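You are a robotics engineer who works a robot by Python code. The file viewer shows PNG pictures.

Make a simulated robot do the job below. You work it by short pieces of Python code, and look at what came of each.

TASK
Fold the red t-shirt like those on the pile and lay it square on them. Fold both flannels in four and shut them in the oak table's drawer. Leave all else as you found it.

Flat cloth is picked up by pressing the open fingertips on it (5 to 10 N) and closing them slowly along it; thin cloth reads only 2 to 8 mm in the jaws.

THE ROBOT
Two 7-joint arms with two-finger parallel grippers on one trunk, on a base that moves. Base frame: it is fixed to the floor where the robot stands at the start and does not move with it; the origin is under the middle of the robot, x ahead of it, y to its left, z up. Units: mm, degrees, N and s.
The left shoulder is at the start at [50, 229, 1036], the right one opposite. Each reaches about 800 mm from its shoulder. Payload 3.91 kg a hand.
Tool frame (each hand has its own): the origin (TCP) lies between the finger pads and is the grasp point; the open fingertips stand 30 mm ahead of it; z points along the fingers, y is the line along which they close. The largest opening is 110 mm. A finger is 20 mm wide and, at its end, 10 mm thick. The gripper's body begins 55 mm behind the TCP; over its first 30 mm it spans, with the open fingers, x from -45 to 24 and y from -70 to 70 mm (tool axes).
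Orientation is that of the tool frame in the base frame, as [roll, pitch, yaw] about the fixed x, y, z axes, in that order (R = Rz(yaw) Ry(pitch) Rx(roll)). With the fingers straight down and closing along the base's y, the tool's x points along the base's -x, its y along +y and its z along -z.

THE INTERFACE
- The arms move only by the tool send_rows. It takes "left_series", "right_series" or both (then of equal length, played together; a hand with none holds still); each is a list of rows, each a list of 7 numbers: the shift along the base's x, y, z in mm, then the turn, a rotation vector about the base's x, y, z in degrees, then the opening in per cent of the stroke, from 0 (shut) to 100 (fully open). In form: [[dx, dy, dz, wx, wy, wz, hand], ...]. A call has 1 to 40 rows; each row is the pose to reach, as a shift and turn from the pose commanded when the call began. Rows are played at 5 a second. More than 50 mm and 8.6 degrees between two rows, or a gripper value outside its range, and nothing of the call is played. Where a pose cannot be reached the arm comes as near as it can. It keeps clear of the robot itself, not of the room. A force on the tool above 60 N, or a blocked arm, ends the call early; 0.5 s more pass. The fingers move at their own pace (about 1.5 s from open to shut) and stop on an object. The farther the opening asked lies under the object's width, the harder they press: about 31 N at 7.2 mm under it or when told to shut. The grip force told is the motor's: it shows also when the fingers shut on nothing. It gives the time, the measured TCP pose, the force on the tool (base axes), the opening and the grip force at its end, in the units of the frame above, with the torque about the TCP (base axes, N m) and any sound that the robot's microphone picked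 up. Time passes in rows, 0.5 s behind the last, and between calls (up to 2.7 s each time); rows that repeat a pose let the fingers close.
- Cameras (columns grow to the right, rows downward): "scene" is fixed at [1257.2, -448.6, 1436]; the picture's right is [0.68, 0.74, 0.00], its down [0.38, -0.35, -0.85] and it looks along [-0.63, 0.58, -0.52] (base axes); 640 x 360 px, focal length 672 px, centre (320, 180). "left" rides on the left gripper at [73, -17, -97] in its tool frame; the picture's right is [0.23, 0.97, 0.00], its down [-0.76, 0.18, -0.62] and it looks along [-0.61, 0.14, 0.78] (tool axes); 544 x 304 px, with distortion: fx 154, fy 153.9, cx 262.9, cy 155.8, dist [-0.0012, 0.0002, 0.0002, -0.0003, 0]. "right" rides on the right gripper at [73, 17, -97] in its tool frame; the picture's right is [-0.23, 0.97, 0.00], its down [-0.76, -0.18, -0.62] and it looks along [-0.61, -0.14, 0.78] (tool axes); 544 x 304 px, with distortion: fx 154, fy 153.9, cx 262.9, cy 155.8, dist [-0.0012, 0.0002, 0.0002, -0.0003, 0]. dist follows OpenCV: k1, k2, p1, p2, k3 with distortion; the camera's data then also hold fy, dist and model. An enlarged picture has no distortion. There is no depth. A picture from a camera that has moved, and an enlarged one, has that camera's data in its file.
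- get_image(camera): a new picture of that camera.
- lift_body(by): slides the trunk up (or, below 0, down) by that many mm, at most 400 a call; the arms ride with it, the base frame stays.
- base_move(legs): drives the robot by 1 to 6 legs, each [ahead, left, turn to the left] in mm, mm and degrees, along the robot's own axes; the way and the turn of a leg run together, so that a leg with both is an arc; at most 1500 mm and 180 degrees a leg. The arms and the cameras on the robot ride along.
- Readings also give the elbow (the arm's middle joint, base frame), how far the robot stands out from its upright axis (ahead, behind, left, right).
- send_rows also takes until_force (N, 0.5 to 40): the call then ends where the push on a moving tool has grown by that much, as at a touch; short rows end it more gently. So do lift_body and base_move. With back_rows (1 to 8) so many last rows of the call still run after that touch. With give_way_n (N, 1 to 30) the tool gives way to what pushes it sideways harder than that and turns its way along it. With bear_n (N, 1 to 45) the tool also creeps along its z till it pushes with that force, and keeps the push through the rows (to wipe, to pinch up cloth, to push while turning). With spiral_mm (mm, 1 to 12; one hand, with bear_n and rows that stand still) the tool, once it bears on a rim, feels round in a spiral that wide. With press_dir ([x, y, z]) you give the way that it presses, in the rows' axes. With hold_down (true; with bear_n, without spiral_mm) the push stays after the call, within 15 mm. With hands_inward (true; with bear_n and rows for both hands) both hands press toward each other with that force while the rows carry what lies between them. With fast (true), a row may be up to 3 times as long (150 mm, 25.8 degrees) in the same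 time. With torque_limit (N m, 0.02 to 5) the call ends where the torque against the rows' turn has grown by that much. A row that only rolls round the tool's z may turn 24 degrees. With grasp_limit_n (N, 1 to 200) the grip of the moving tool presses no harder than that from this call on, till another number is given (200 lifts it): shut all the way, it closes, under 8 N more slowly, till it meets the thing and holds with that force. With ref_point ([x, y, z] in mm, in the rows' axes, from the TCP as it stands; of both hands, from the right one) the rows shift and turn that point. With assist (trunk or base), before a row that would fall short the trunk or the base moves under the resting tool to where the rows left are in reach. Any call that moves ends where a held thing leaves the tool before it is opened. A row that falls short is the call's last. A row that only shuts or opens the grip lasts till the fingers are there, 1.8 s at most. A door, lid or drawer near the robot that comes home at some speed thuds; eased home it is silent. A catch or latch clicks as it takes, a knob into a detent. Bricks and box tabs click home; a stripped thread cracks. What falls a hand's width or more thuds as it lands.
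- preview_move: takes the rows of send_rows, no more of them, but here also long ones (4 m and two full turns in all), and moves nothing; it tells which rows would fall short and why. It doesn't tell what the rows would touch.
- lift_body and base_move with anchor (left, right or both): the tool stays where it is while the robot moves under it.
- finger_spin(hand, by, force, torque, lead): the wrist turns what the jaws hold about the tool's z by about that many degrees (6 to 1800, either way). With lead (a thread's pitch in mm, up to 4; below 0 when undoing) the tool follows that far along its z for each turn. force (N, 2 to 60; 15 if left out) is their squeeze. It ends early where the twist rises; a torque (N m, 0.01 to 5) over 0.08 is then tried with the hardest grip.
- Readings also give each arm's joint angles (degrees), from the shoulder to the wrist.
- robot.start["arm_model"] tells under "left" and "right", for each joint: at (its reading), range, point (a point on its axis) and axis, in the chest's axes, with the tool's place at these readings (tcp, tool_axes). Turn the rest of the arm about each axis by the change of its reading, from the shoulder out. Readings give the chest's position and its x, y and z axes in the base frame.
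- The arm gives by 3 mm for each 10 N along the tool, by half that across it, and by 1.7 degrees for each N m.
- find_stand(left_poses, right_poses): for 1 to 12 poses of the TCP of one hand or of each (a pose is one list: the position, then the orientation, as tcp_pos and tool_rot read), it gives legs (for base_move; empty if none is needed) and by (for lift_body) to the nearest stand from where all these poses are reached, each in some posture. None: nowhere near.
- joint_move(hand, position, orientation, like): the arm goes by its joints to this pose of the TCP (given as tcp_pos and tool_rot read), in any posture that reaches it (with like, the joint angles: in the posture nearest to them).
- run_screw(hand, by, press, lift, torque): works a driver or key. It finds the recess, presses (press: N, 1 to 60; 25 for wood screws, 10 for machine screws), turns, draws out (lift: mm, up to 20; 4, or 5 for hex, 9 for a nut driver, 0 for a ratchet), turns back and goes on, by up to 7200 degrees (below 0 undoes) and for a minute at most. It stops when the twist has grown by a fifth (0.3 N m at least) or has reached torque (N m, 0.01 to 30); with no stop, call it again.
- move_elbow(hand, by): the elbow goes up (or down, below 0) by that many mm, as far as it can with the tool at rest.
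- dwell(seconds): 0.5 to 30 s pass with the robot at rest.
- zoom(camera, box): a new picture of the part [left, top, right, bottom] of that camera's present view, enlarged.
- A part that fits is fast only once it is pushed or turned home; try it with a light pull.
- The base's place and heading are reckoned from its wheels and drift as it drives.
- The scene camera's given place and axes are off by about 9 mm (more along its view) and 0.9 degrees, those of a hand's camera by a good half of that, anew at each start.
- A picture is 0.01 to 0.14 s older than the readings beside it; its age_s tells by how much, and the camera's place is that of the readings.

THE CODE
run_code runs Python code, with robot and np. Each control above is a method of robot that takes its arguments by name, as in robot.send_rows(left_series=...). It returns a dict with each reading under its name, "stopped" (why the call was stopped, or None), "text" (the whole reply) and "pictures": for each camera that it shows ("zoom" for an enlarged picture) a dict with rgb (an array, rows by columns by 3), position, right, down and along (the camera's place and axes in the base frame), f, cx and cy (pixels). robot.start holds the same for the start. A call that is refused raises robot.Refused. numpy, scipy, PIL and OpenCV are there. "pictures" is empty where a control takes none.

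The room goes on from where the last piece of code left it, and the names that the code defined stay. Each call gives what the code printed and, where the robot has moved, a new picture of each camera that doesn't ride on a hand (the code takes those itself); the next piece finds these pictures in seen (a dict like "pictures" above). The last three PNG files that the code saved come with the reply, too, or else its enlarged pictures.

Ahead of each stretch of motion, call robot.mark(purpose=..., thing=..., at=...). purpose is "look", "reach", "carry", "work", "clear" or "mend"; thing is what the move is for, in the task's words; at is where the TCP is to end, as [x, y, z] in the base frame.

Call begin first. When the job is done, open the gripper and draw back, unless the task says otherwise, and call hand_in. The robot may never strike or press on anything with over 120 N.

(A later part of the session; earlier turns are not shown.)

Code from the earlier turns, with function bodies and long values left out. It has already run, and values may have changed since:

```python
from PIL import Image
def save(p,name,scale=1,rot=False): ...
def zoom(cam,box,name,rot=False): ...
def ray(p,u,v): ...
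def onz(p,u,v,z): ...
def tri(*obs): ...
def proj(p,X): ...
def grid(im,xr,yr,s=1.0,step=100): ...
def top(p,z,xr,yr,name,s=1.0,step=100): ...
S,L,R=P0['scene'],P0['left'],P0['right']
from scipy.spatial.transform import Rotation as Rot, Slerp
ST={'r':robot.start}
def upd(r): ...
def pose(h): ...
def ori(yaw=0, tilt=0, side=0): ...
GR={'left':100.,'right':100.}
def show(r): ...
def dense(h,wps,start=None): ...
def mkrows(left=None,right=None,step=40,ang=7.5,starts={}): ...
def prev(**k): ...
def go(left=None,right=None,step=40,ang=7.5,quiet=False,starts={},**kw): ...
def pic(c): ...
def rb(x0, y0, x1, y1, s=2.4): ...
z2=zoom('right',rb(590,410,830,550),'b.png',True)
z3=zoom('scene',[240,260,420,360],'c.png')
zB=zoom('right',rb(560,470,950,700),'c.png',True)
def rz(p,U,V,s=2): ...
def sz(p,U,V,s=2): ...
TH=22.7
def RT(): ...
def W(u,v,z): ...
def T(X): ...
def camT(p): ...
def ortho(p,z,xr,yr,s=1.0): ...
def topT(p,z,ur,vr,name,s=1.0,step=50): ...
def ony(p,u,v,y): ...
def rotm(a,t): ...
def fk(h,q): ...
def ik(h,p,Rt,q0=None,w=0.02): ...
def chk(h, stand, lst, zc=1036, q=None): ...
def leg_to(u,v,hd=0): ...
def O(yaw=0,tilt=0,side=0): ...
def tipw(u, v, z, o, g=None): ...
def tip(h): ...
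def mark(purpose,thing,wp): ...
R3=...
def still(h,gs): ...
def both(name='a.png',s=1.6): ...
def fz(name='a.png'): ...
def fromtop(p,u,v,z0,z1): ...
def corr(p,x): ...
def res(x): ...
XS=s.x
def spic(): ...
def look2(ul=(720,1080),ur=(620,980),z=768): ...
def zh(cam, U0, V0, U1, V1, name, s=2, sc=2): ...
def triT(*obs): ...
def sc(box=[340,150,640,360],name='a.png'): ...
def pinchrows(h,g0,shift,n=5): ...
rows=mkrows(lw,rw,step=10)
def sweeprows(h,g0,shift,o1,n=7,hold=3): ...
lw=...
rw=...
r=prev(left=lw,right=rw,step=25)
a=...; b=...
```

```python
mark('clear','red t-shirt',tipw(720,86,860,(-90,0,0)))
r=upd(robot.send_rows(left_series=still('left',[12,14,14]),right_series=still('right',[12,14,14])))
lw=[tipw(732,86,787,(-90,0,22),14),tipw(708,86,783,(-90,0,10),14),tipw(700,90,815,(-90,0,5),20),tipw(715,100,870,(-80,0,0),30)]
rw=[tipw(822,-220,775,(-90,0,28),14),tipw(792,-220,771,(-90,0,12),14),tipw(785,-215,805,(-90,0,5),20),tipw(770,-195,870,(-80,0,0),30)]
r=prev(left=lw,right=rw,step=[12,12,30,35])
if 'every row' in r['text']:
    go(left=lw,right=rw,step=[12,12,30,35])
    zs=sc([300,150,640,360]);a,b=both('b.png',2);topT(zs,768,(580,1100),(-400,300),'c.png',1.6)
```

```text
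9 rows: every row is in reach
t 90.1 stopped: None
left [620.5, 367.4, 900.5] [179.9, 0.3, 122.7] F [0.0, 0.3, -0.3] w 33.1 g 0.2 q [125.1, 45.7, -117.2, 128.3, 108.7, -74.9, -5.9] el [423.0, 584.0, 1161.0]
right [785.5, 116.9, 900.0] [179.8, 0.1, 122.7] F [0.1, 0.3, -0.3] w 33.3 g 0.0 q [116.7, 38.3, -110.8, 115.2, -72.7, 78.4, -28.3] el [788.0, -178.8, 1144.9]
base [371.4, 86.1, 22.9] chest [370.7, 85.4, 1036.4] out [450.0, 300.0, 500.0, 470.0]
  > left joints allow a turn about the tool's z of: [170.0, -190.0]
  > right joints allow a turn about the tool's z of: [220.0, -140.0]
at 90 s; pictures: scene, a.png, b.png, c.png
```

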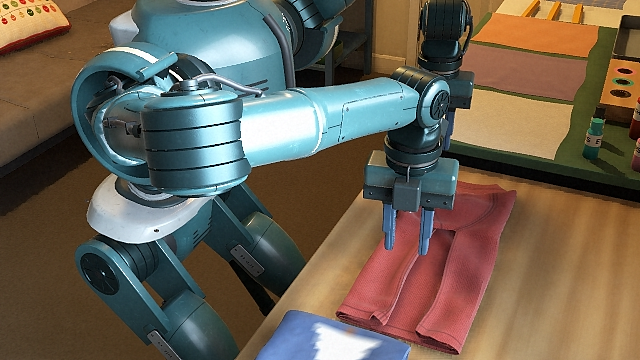

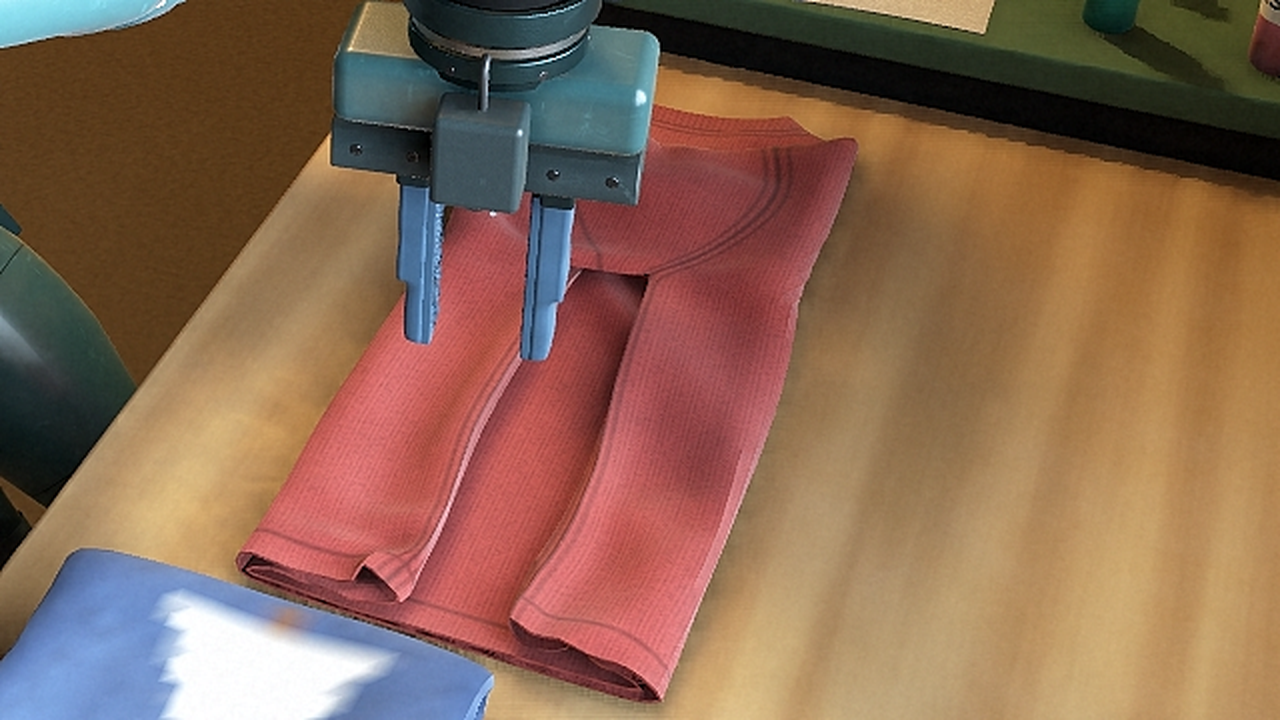

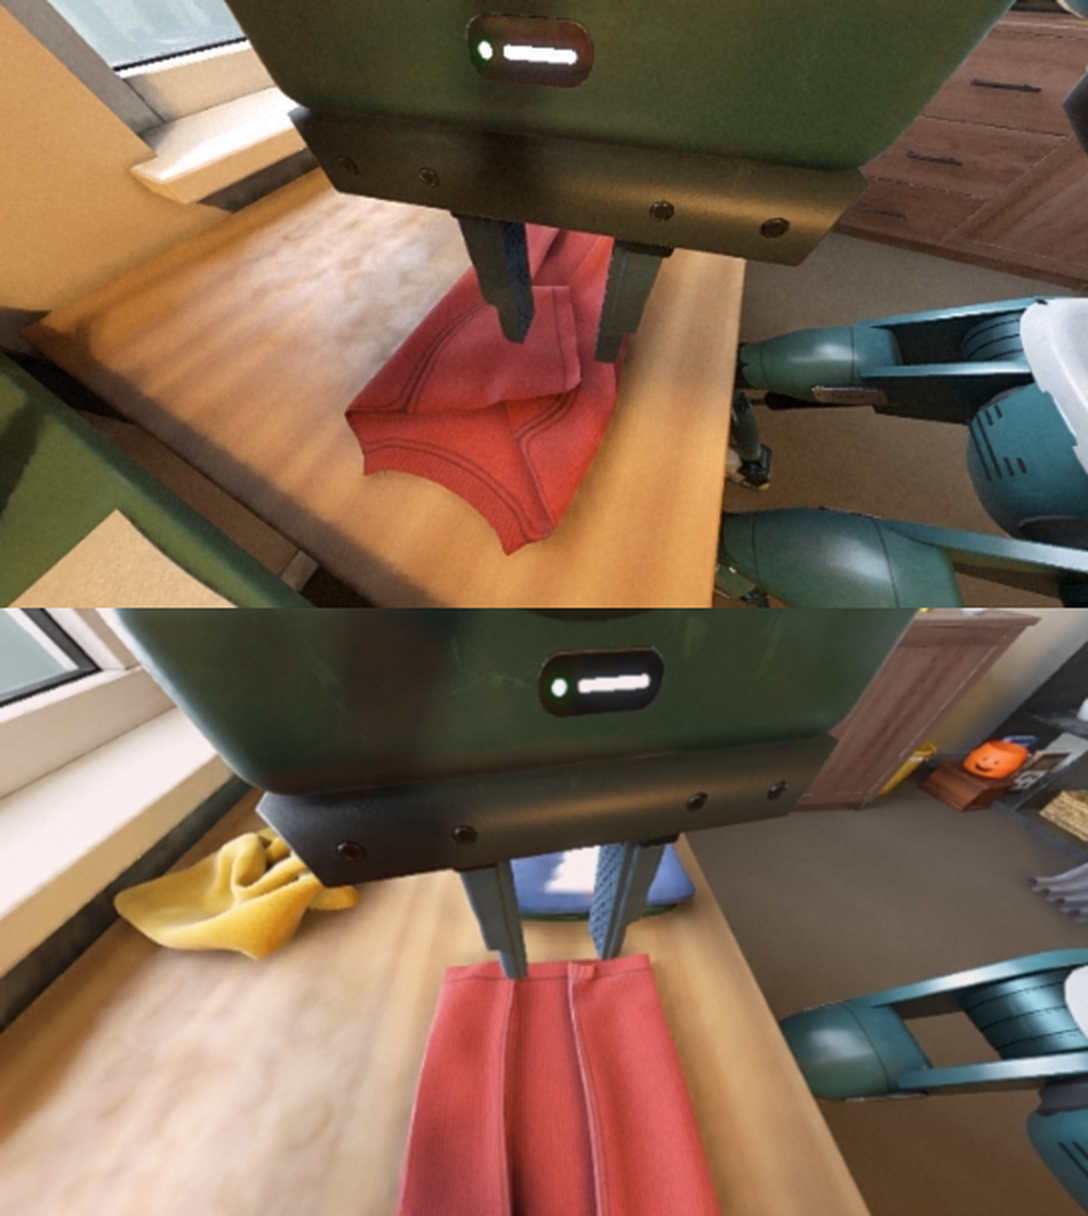

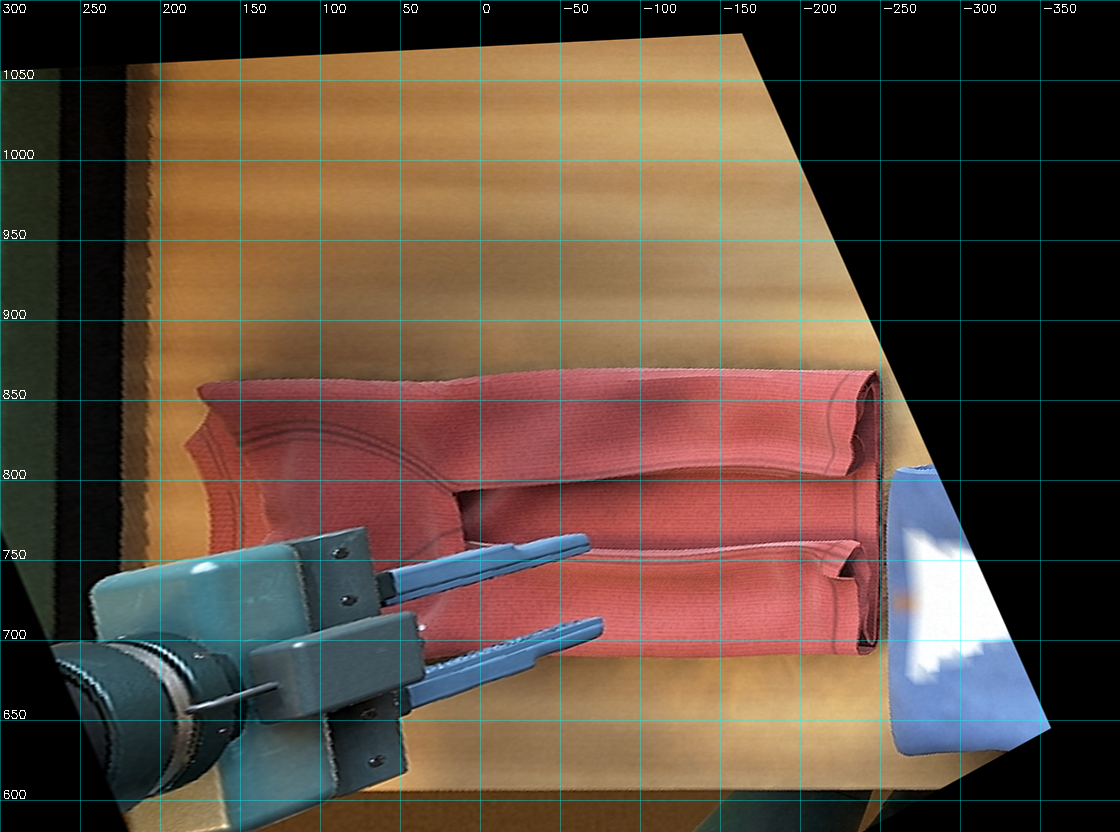

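```python
za=zh('left',300,340,680,570,'a.png')
topT(za,768,(660,890),(80,230),'b.png',4,10)
def segd(a0,a1,b0,b1):
    t=np.linspace(0,1,25)[:,None];A=a0+(a1-a0)*t;B=b0+(b1-b0)*t
    return np.linalg.norm(A[:,None]-B[None],axis=2).min()
def pair(stand,zc,Lp,Lo,Rp,Ro,ql=None,qr=None):
    Rs=Rot.from_euler('z',stand[2],degrees=True);out={}
    for h,p,o,q in(('left',Lp,Lo,ql),('right',Rp,Ro,qr)):
        Q=ori(*o);tcp=np.array(p,float)-Q.apply([0,0,30])
        q0=ST['r'][h+'_joint angles'] if q is None else q
        qq,e,a=ik(h,Rs.inv().apply(tcp-[stand[0],stand[1],zc]),Rs.inv()*Q,q0)
        t,_,pts=fk(h,qq);out[h]=(qq,e,a,pts,t)
    l=out['left'];r=out['right']
    d=[segd(l[3][3],l[3][5],r[3][5],r[4]),segd(r[3][3],r[3][5],l[3][5],l[4]),segd(l[3][3],l[3][5],r[3][3],r[3][5])]
    print('L',l[0].round(),'%.0f/%.1f'%l[1:3],'R',r[0].round(),'%.0f/%.1f'%r[1:3],'clear',np.round(d))
    return l[0],r[0]
print('right near, left far')
ql,qr=pair((375,-64,0),1036,(845,160,763),(-180,10,0),(702,165,760),(0,10,0))
ql,qr=pair((375,-64,0),1283,(845,0,1230),(-180,10,0),(702,0,1230),(0,10,0),ql,qr)
ql,qr=pair((365,-420,0),1283,(795,-480,1230),(-180,10,0),(652,-480,1230),(0,10,0),ql,qr)
ql,qr=pair((365,-420,0),1150,(795,-270,1000),(-180,10,0),(652,-270,1000),(0,10,0),ql,qr)
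ql,qr=pair((365,-420,0),1100,(795,-465,820),(-180,10,-35),(652,-465,820),(0,10,35),ql,qr)
print('left near, right far')
ql,qr=pair((375,-64,15),1036,(702,165,763),(0,10,0),(845,160,760),(-180,10,0))
ql,qr=pair((375,-64,0),1036,(702,165,763),(0,10,0),(845,160,760),(-180,5,0))
ql,qr=pair((365,-420,0),1283,(652,-480,1230),(0,10,0),(795,-480,1230),(-180,10,0),ql,qr)
ql,qr=pair((365,-420,0),1100,(652,-465,820),(0,10,35),(795,-465,820),(-180,10,-35),ql,qr)
```

```text
right near, left far
L [ 100.   40. -115.   89.  106.  -79. -136.] 0/0.0 R [  76.  -20.  -90.   80. -114.   91.  -80.] 25/3.0 clear [173. 214. 173.]
L [ 117.   16. -102.   73.  124.  -99. -124.] 0/0.0 R [100.  -0. -67. 103. -85. 112. -76.] 0/0.0 clear [168. 207. 172.]
L [ 118.   -1. -100.   66.  128.  -97. -114.] 0/0.0 R [100.  22. -62. 127. -72. 112. -71.] 0/0.0 clear [190. 201. 193.]
L [ 113.   35. -109.   98.  117.  -88. -123.] 0/0.0 R [ 96. -14. -82.  97. -92.  99. -69.] 0/0.0 clear [179. 204. 179.]
L [  84.  -20. -104.   49.   89. -112. -115.] 8/1.1 R [  72.   54.  -99.  141. -125.   49.  -90.] 4/0.3 clear [176. 195. 183.]
left near, right far
L [ 106.   41. -119.  128.   78.  -65.   73.] 0/0.0 R [  92.  -16. -114.   36.  -59.   82.   63.] 0/0.0 clear [217. 194. 195.]
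L [ 108.   64. -124.  140.   71.  -70.   79.] 0/0.0 R [ 82. -20. -90.  48. -93.  84.  68.] 46/5.5 clear [183. 181. 183.]
L [128.   5. -89. 109. 118. -84. 103.] 0/0.0 R [102.  20. -76.  84. -70. 112.  71.] 0/0.0 clear [214. 189. 199.]
L [  88.  -20. -108.   89.   92. -109.  113.] 0/0.0 R [ 66.  40. -77.  99. -80.  67.  54.] 0/0.0 clear [193. 165. 165.]
at 90 s; pictures: a.png, b.png
```

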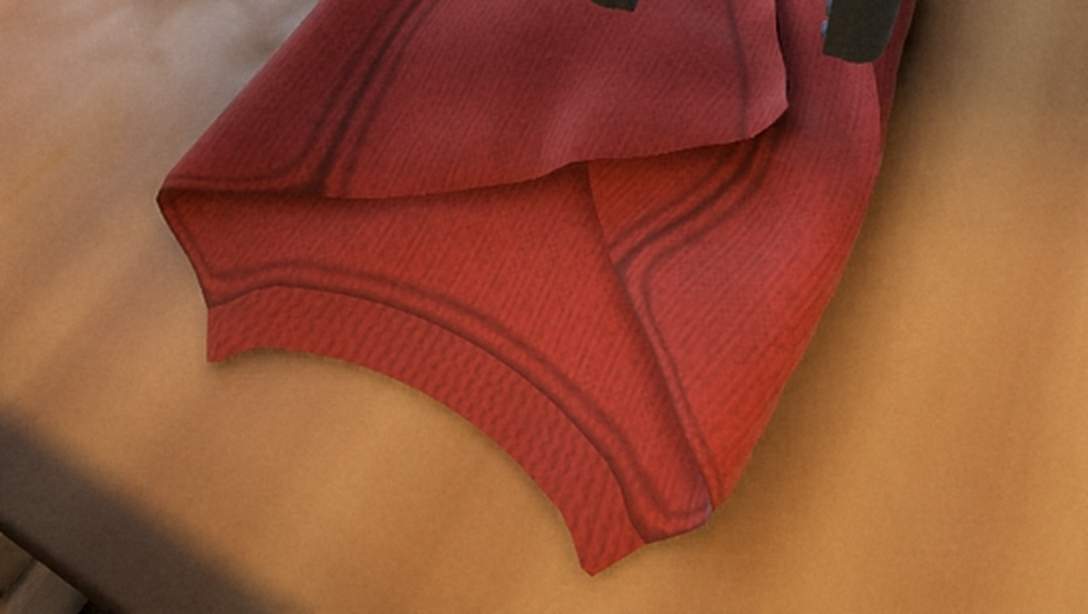

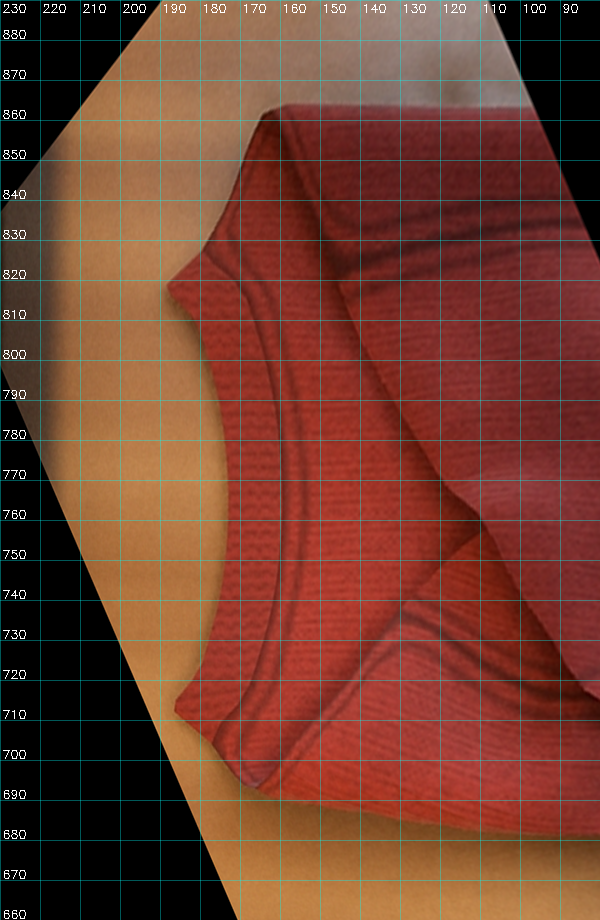

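```python
z3c=corr(z3,XS)
print('trunk',triT(sz(z3c,785,515),rz(R3,848,443,2.4)),triT(sz(z3c,785,515),rz(R3,848,443,2.4),rz(z2,268,330)))
print('tree far',triT(sz(z3c,1010,582),rz(R3,812,383,2.4)),triT(sz(z3c,1010,582),rz(R3,812,383,2.4),rz(z2,256,238)))
print('tree near',triT(sz(z3c,545,458),rz(R3,960,523,2.4)),triT(sz(z3c,545,458),rz(R3,960,523,2.4),rz(z2,315,413)))
print('star',triT(rz(R3,1025,402,2.4),rz(z2,528,258)))
print('far collar tip',triT(rz(R3,1078,328,2.4),rz(z2,735,118)))
Image.fromarray(np.hstack([topT(z2,790,(600,880),(-540,-250),'c.png',2.2,20),topT(R3,790,(600,880),(-540,-250),'c.png',2.2,20)])).save('a.png')
for st in((372,-55,12),(372,-50,15)):
    pair(st,1036,(706,166,763),(0,4,-5),(845,166,760),(-180,4,5))
```

```text
trunk (array([ 734., -289.,  794.]), [1.2, 1.2]) (array([ 735., -292.,  795.]), [1.5, 3.2, 3.2])
tree far (array([ 777., -293.,  797.]), [1.1, 1.1]) (array([ 778., -296.,  799.]), [1.4, 2.9, 2.8])
tree near (array([ 689., -298.,  798.]), [0.0, 0.0]) (array([ 690., -300.,  800.]), [0.5, 2.7, 2.8])
star (array([ 743., -392.,  789.]), [2.8, 2.8])
far collar tip (array([ 794., -499.,  784.]), [1.7, 1.7])
L [ 110.   43. -124.  124.   89.  -59.   65.] 0/0.0 R [ 83. -20. -90.  34. -94.  91.  66.] 6/0.7 clear [166. 150. 151.]
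L [ 109.   38. -123.  121.   91.  -58.   64.] 0/0.0 R [  94.  -17. -117.   40.  -63.   81.   67.] 0/0.0 clear [169. 153. 153.]
at 90 s; pictures: c.png, a.png
```

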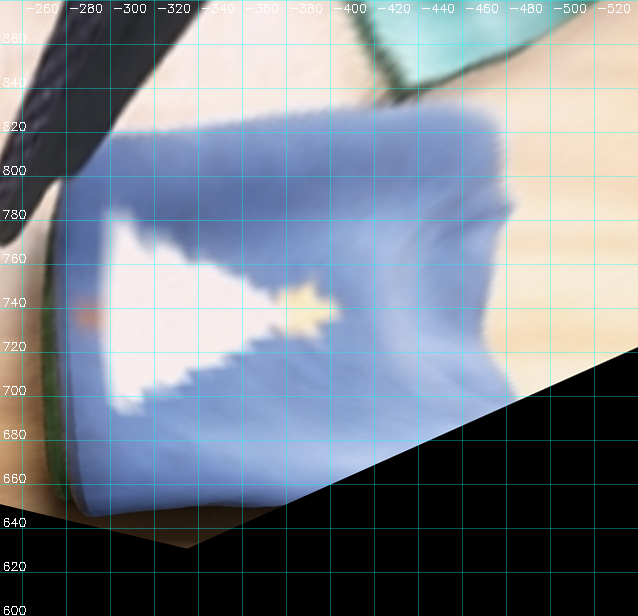

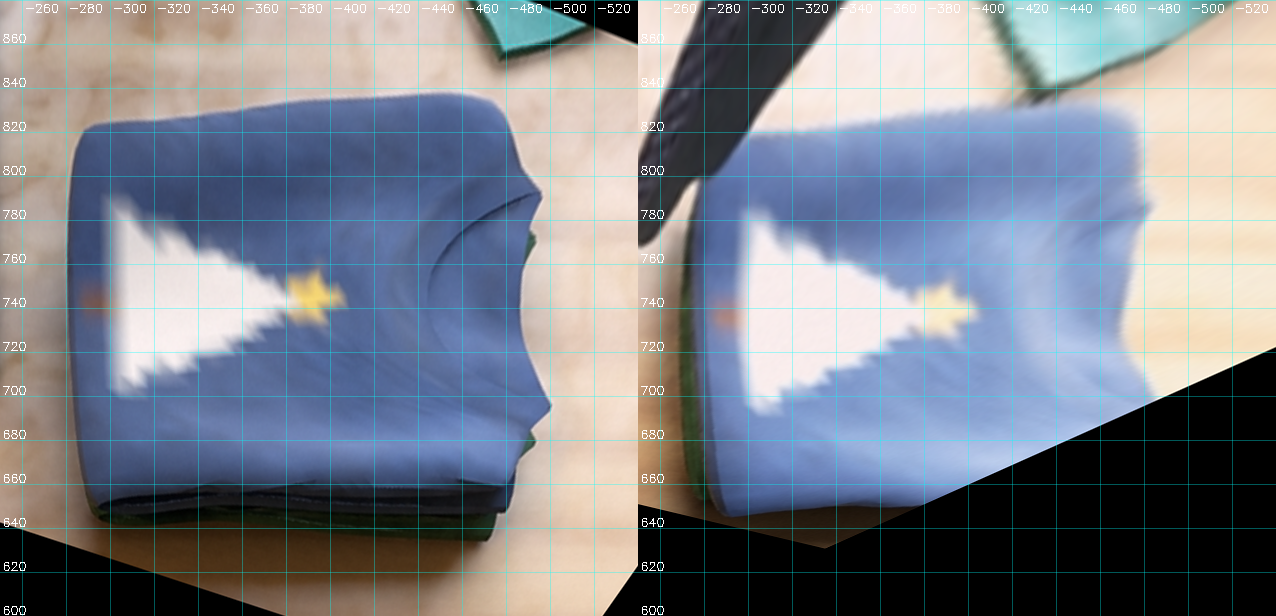

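```python
mark('reach','red t-shirt',tipw(706,166,810,(0,4,-5)))
lg=leg_to(372,-48,16);print(lg)
r=upd(robot.base_move(legs=[lg]));show(r)
def stand():
    x,y,h=ST['r']['robot x, y, heading'];t=T([x,y,0]);return (round(t[0],1),round(t[1],1),round(h-TH,1))
print(stand(),tip('left'),tip('right'))
lw=[tipw(690,175,850,(-30,2,-2),40),tipw(704,166,805,(0,4,-5),47)];rw=[tipw(850,50,850,(-125,2,2),40),tipw(846,166,805,(-180,4,5),47)]
r=prev(left=lw,right=rw)
```

```text
[-1.5840692481250729, 16.33157694255149, 15.800000000000002]
t 91.5 stopped: None
left [521.6, 439.3, 899.6] [179.8, 0.3, 139.0] F [0.0, 0.1, -0.2] w 33.1 g 0.1 q [125.0, 45.7, -117.2, 128.3, 108.4, -74.8, -5.9] el [270.9, 592.0, 1160.1]
right [749.9, 245.2, 899.6] [179.8, 0.2, 138.9] F [-0.2, 0.1, -0.1] w 33.3 g 0.0 q [116.7, 38.2, -110.8, 115.2, -72.7, 78.4, -28.2] el [835.0, -38.1, 1145.1]
base [362.2, 102.5, 39.3] chest [360.7, 98.4, 1036.6] out [450.0, 300.0, 510.0, 470.0]
(np.float64(373.7), np.float64(-45.2), 16.6) [650.9 203.9 869.6] [786.6 -63.2 869.6]
17 rows: every row is in reach
at 92 s; pictures: scene
```

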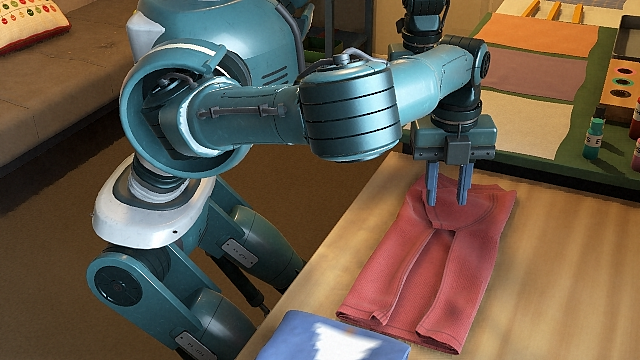

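```python
go(left=lw,right=rw)
a,b=fz('b.png')
a,b=both('a.png',2)
Image.fromarray(np.hstack([topT(a,766,(660,890),(80,230),'c.png',4,10),topT(b,762,(660,890),(80,230),'c.png',4,10)])).save('c.png')
```

```text
t 96.2 stopped: None
left [582.5, 426.8, 834.6] [-175.1, 4.1, -157.5] F [-0.2, 0.2, 0.0] w 51.9 g 0.1 q [118.5, 34.4, -125.1, 120.8, 101.2, -57.2, 59.8] el [336.1, 583.0, 1152.8]
right [718.1, 483.8, 835.5] [175.3, 4.0, 22.8] F [0.0, 0.3, 0.1] w 49.9 g 0.0 q [101.0, -13.6, -119.1, 44.9, -57.3, 82.4, 68.1] el [714.0, 209.1, 1083.9]
base [362.2, 102.6, 39.3] chest [360.6, 98.4, 1037.1] out [620.0, 300.0, 460.0, 300.0]
  > left joints allow a turn about the tool's z of: [230.0, -120.0]
  > right joints allow a turn about the tool's z of: [110.0, -240.0]
at 96 s; pictures: scene, b.png, a.png, c.png
```

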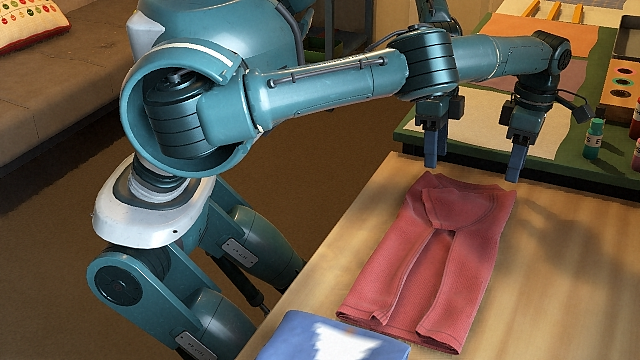

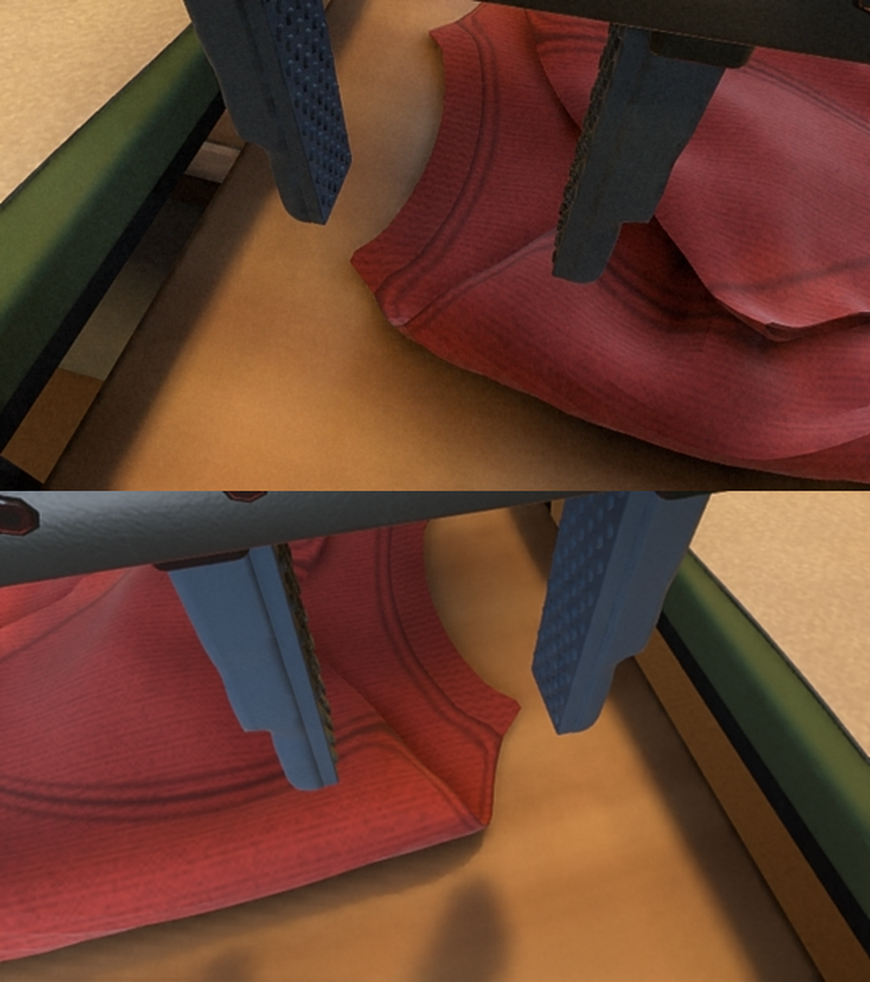

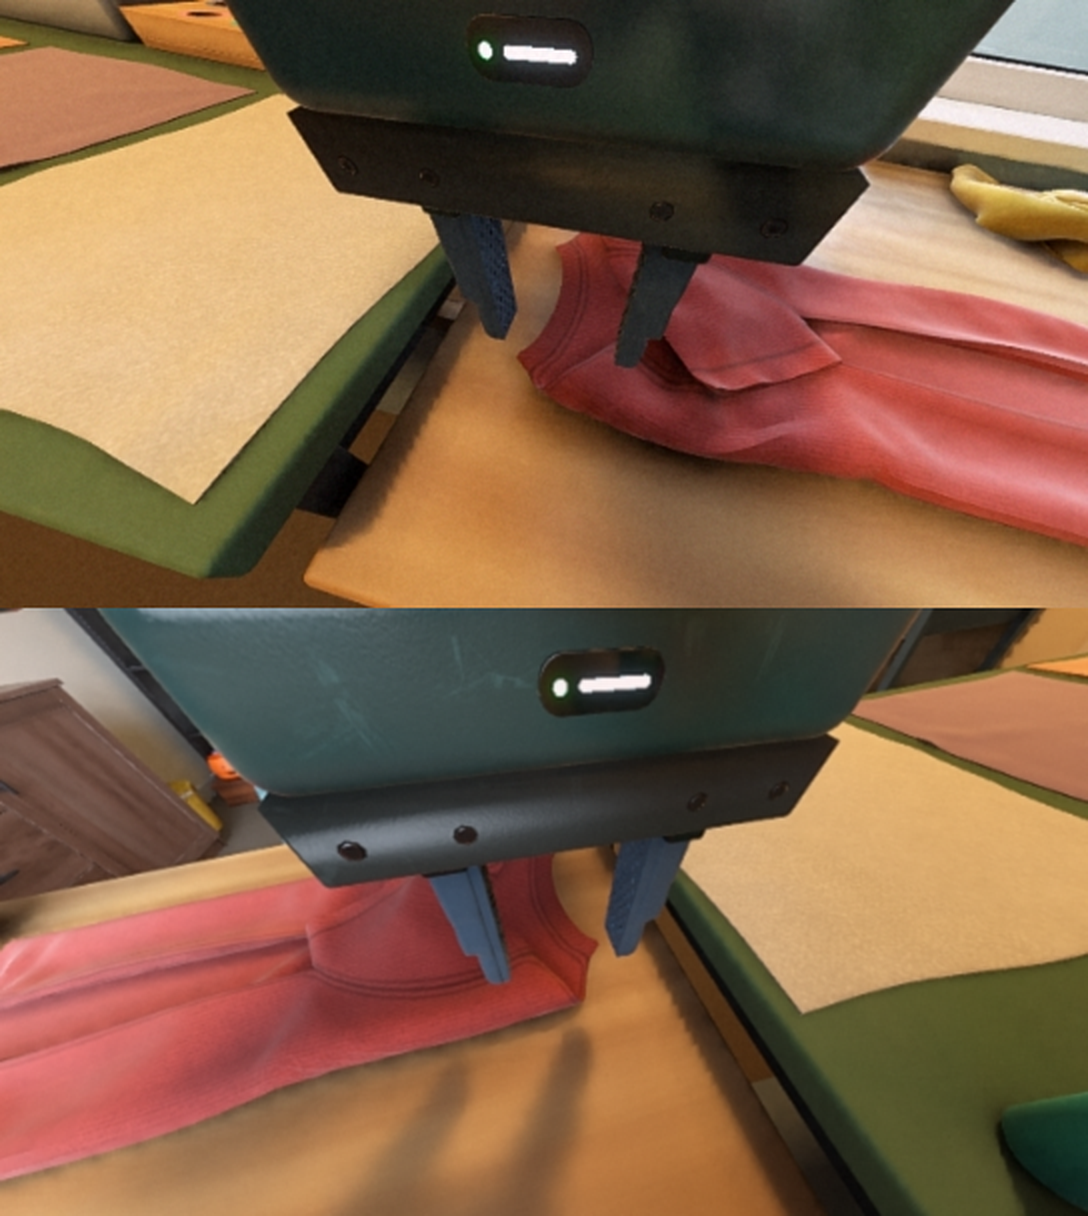

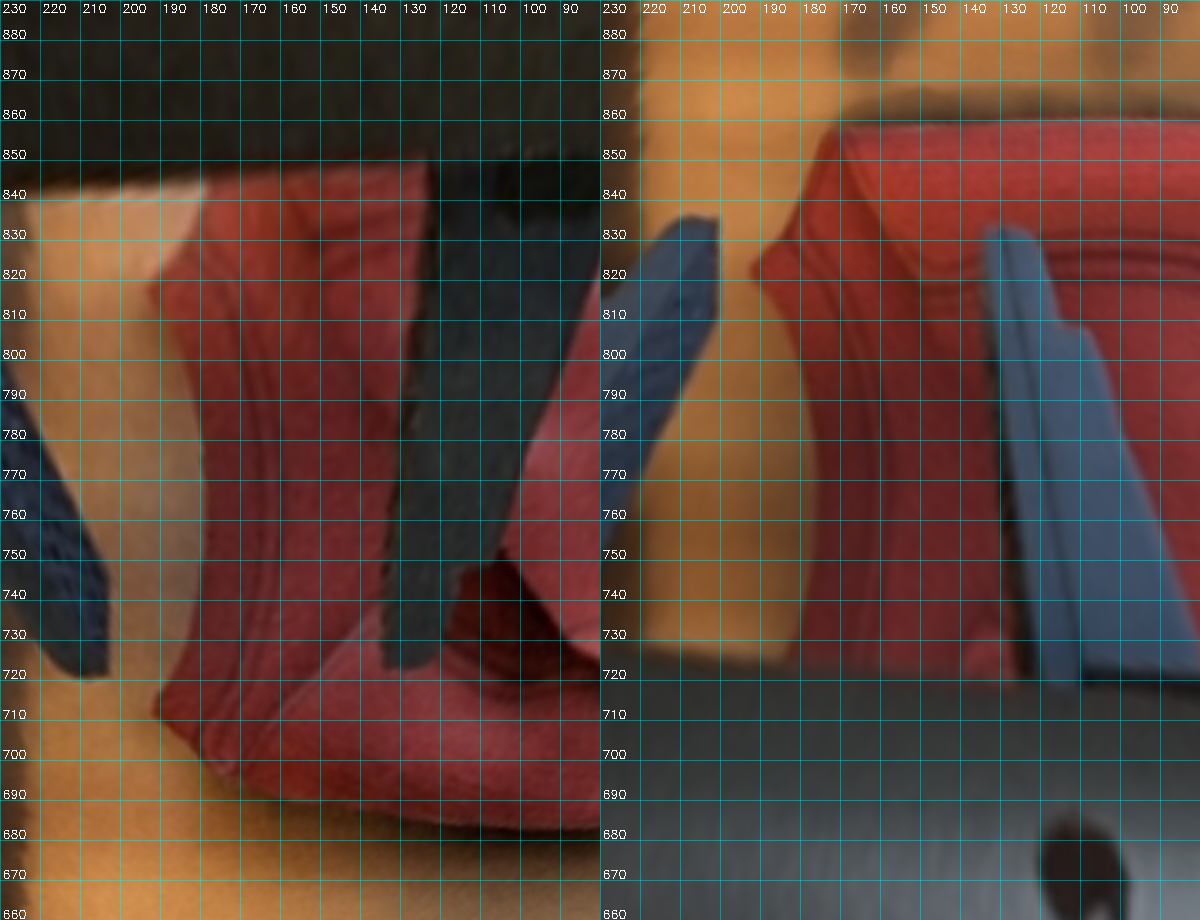

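```python
lw=[tipw(706,171,772,(0,2,-4.5),47)];rw=[tipw(845,166,767,(-180,2,5),41)]
r=prev(left=lw,right=rw,step=17)
go(left=lw,right=rw,step=17,quiet=True)
r=upd(robot.send_rows(left_series=still('left',[47]*4),right_series=still('right',[41]*4),bear_n=7,press_dir=[0,0,-1]))
print(tip('left'),tip('right'),r['left_ft_force'],r['right_ft_force'])
fz('a.png')
r=upd(robot.send_rows(left_series=sweeprows('left',47,[0,-24,0],(0,2,-14),8,5),right_series=sweeprows('right',41,[0,-21,0],(-180,2,12),8,5),bear_n=7,press_dir=[0,0,-1]));show(r)
print(tip('left'),tip('right'))
fz('b.png');zs=sc([380,140,560,250],'c.png')
```

```text
3 rows: every row is in reach
[705.9 170.7 766.5] [845.3 165.3 760.6] [-0.6, 1.0, 8.3] [0.0, -1.2, 8.6]
t 101.3 stopped: None
left [589.9, 415.3, 796.6] [-165.8, 2.0, -157.2] F [-1.0, 3.2, 6.8] w 7.2 g 7.6 q [109.3, 36.9, -123.7, 117.6, 101.7, -51.0, 54.4] el [335.0, 598.1, 1110.9]
right [721.6, 466.6, 790.9] [167.9, 2.2, 22.8] F [-1.2, 1.2, 6.6] w 6.7 g 7.2 q [96.0, -15.7, -121.3, 43.5, -63.1, 84.7, 69.7] el [708.0, 217.0, 1055.9]
base [362.2, 102.6, 39.3] chest [359.9, 98.1, 1035.7] out [620.0, 300.0, 470.0, 300.0]
  > left joints allow a turn about the tool's z of: [220.0, -130.0]
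  > right joints allow a turn about the tool's z of: [110.0, -240.0]
[705.5 148.1 767.5] [844.7 145.7 761.6]
at 101 s; pictures: scene, a.png, b.png, c.png
```

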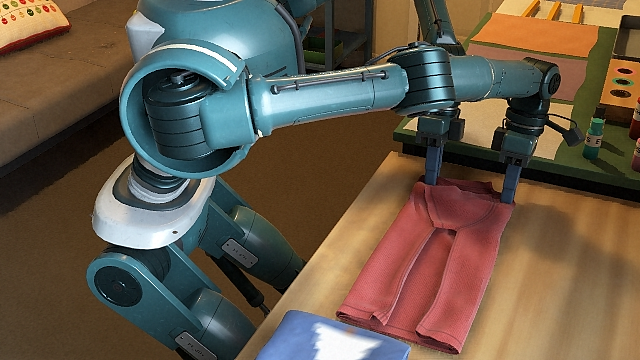

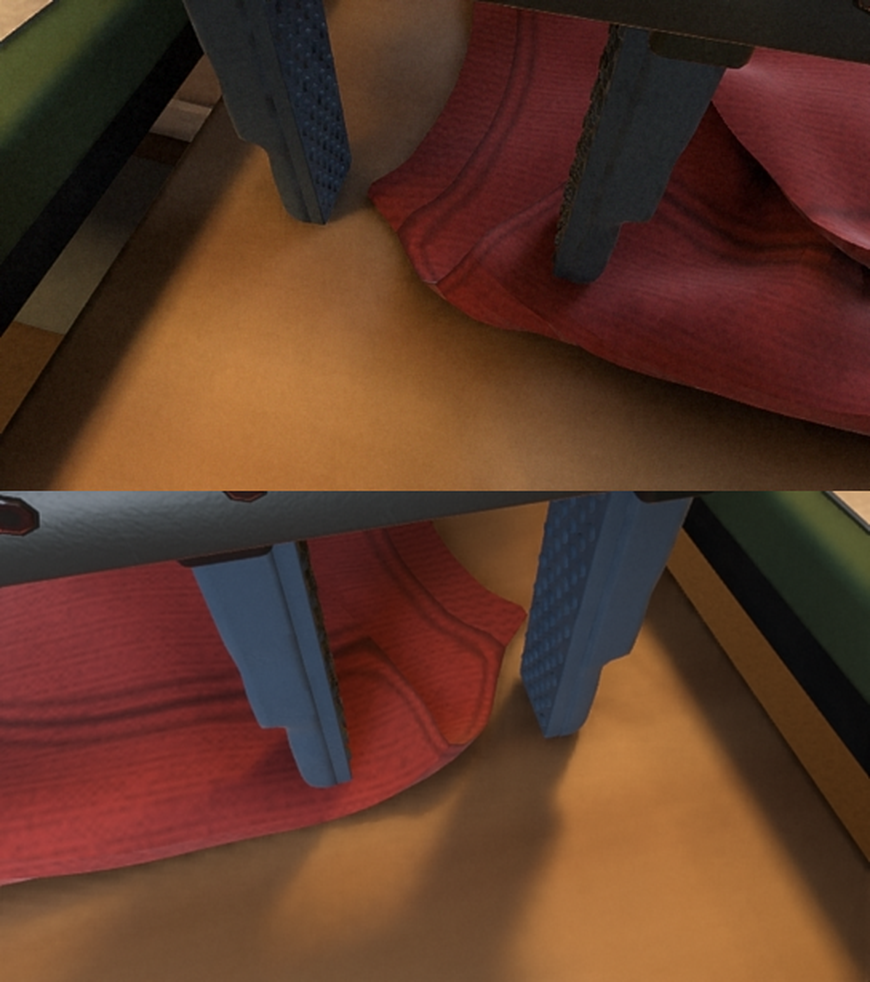

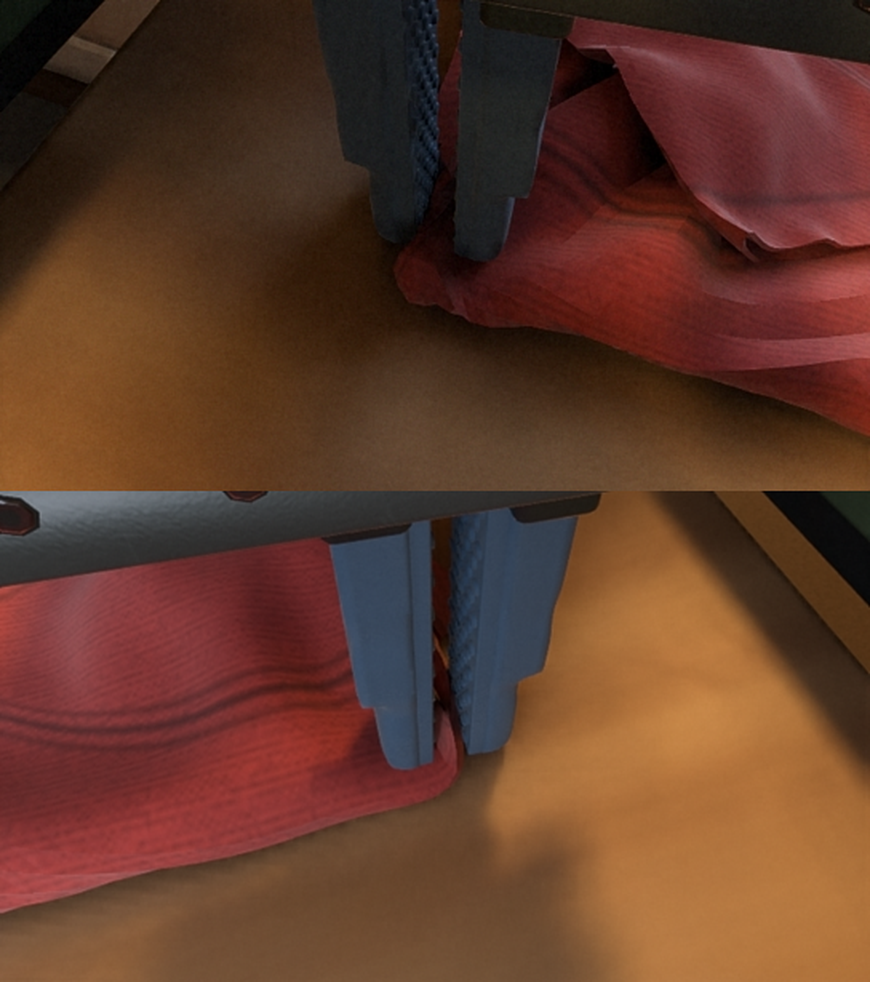

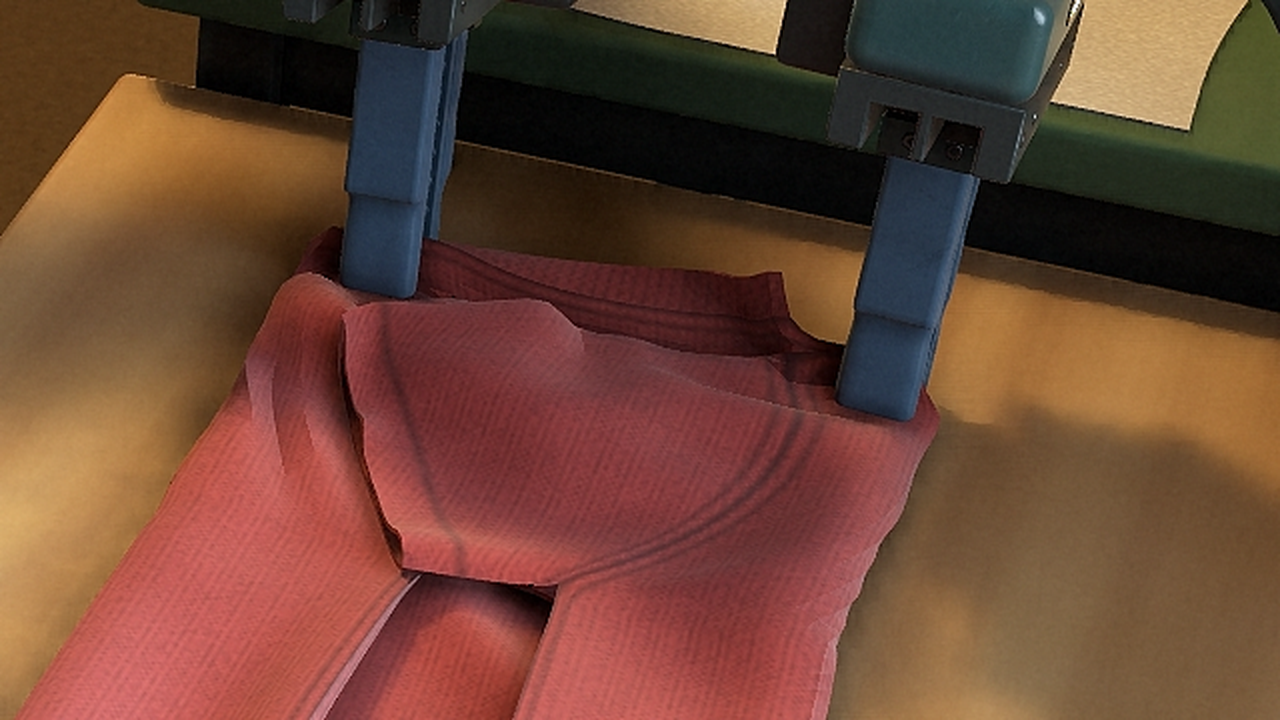

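```python
print('handle L',triT(rz(zB,468,402),(L,87.5,173.5)),'handle R',triT(rz(zB,672,328),(L,53.5,177)))
print('post L',triT(rz(zB,443,338),(L,96,180.5)),'post R',triT(rz(zB,646,270),(L,62,184)))
lw=[tipw(705.5,148,772,(0,2,-14)),tipw(705.5,140,800,(0,2,-10)),tipw(705.5,95,885,(0,2,-4)),tipw(705.5,20,985,(0,2,0))]
rw=[tipw(845,146,766,(-180,2,12)),tipw(845,138,795,(-180,2,9)),tipw(845,93,880,(-180,2,4)),tipw(845,18,980,(-180,2,0))]
r=prev(left=lw,right=rw,step=[2,15,30,35])
if 'every row' in r['text']:
    mark('carry','red t-shirt',lw[-1])
    go(left=lw,right=rw,step=[2,15,30,35])
    fz('b.png');zs=sc([300,40,640,360])
```

```text
handle L (array([ 576., -358.,  684.]), [1.7, 1.7]) handle R (array([ 575., -473.,  683.]), [4.5, 4.5])
post L (array([ 606., -357.,  686.]), [3.0, 3.0]) post R (array([ 605., -475.,  685.]), [5.0, 5.0])
14 rows: every row is in reach
t 104.6 stopped: None
left [642.7, 289.0, 1012.1] [-179.9, 2.0, -157.4] F [-0.5, 0.3, -1.0] w 4.1 g 31.1 q [131.4, 10.3, -101.3, 101.4, 127.9, -80.0, 67.2] el [411.8, 483.9, 1236.8]
right [773.9, 342.2, 1006.5] [179.9, 2.0, 22.4] F [0.0, 0.6, -0.3] w 3.5 g 31.0 q [121.1, 20.7, -105.8, 82.7, -58.9, 91.0, 75.0] el [801.1, 45.0, 1184.9]
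base [362.2, 102.6, 39.3] chest [360.4, 98.9, 1036.6] out [570.0, 300.0, 320.0, 390.0]
  > left joints allow a turn about the tool's z of: [250.0, -130.0]
  > right joints allow a turn about the tool's z of: [120.0, -250.0]
at 105 s; pictures: scene, b.png, a.png
```

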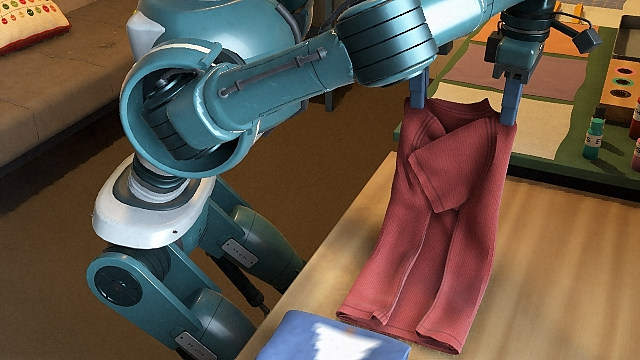

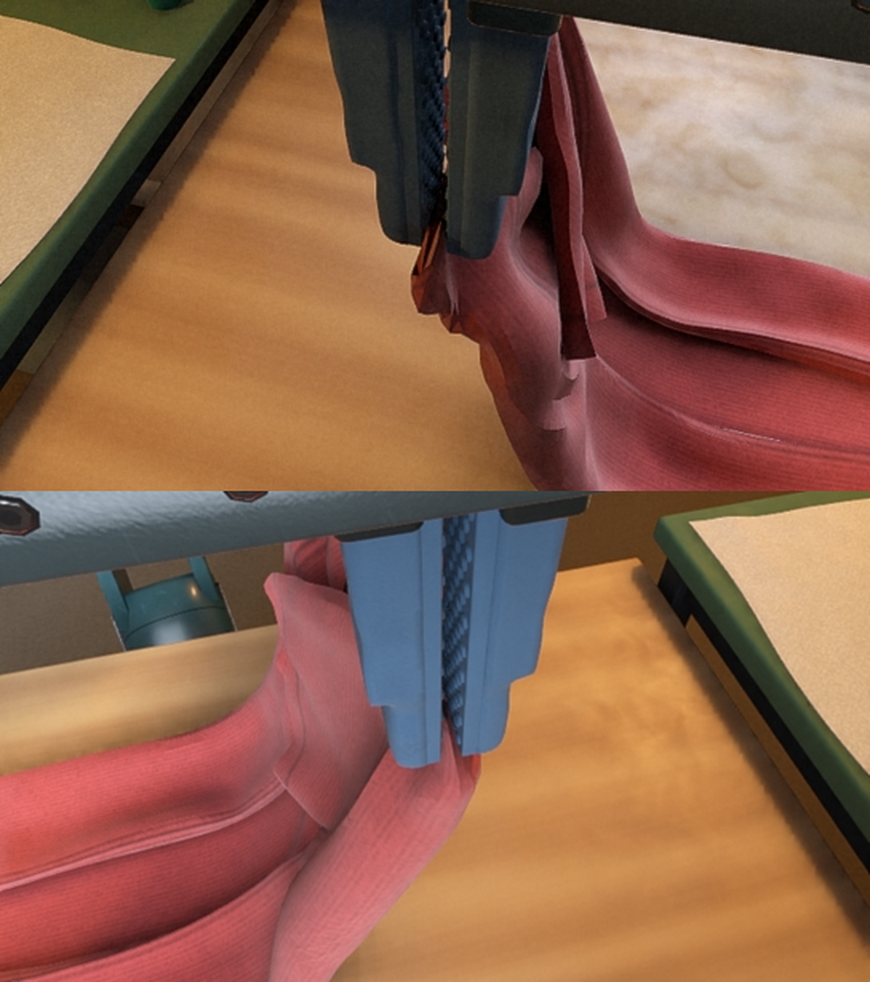

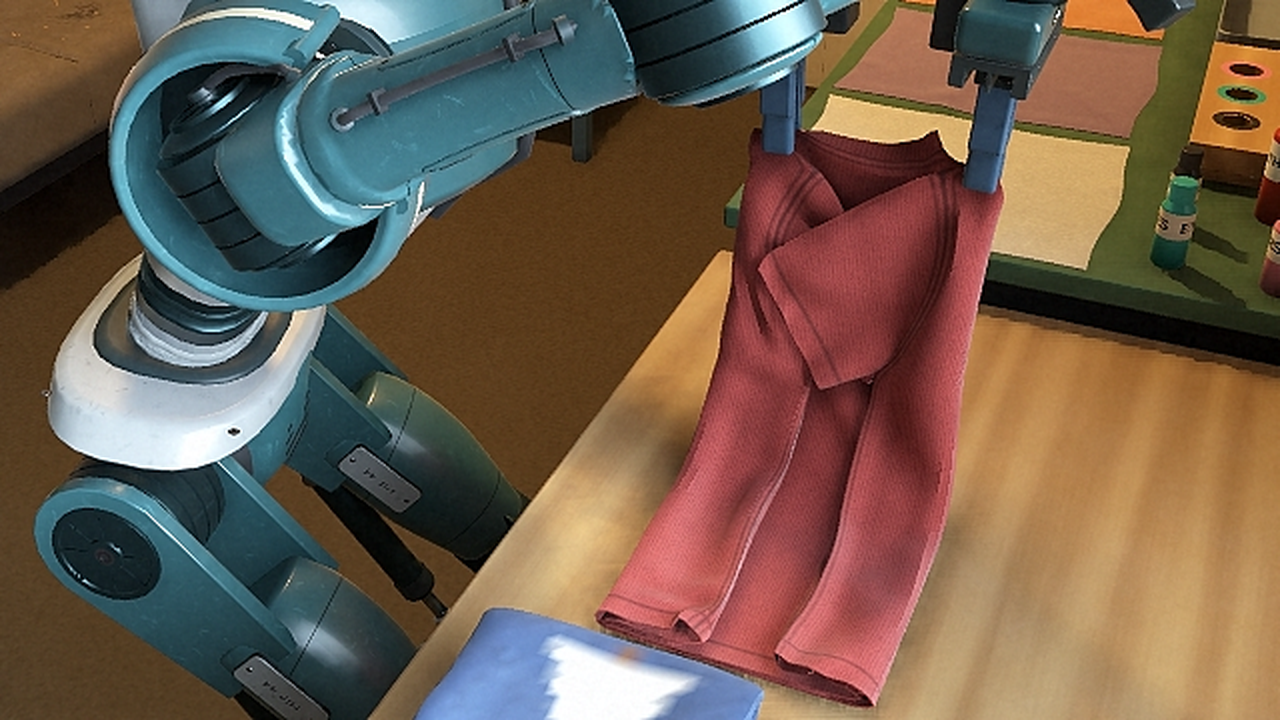

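```python
mark('carry','red t-shirt',tipw(705,20,1220,(0,2,0)))
r=upd(robot.lift_body(by=235));show(r)
print(tip('left'),tip('right'),r['trunk travel left (down, up)'])
zs=sc([240,0,640,360]);a,b=both('b.png',2)
```

```text
t 108.3 stopped: None
left [642.9, 288.6, 1246.2] [-179.8, 2.1, -157.4] F [-0.3, 0.1, -0.5] w 4.1 g 30.7 q [131.8, 10.2, -102.0, 101.6, 128.2, -79.2, 66.9] el [412.0, 482.1, 1475.1]
right [774.1, 341.8, 1240.4] [179.8, 2.0, 22.3] F [0.0, 0.7, -0.2] w 3.5 g 31.0 q [121.2, 20.7, -106.1, 82.8, -58.9, 90.7, 75.0] el [801.0, 44.9, 1421.0]
base [362.2, 102.6, 39.3] chest [360.5, 98.5, 1272.1] out [570.0, 300.0, 320.0, 390.0]
[ 705.6   18.  1216.2] [ 845.    16.5 1210.4] [-492.0, 11.0]
at 109 s; pictures: scene, a.png, b.png
```

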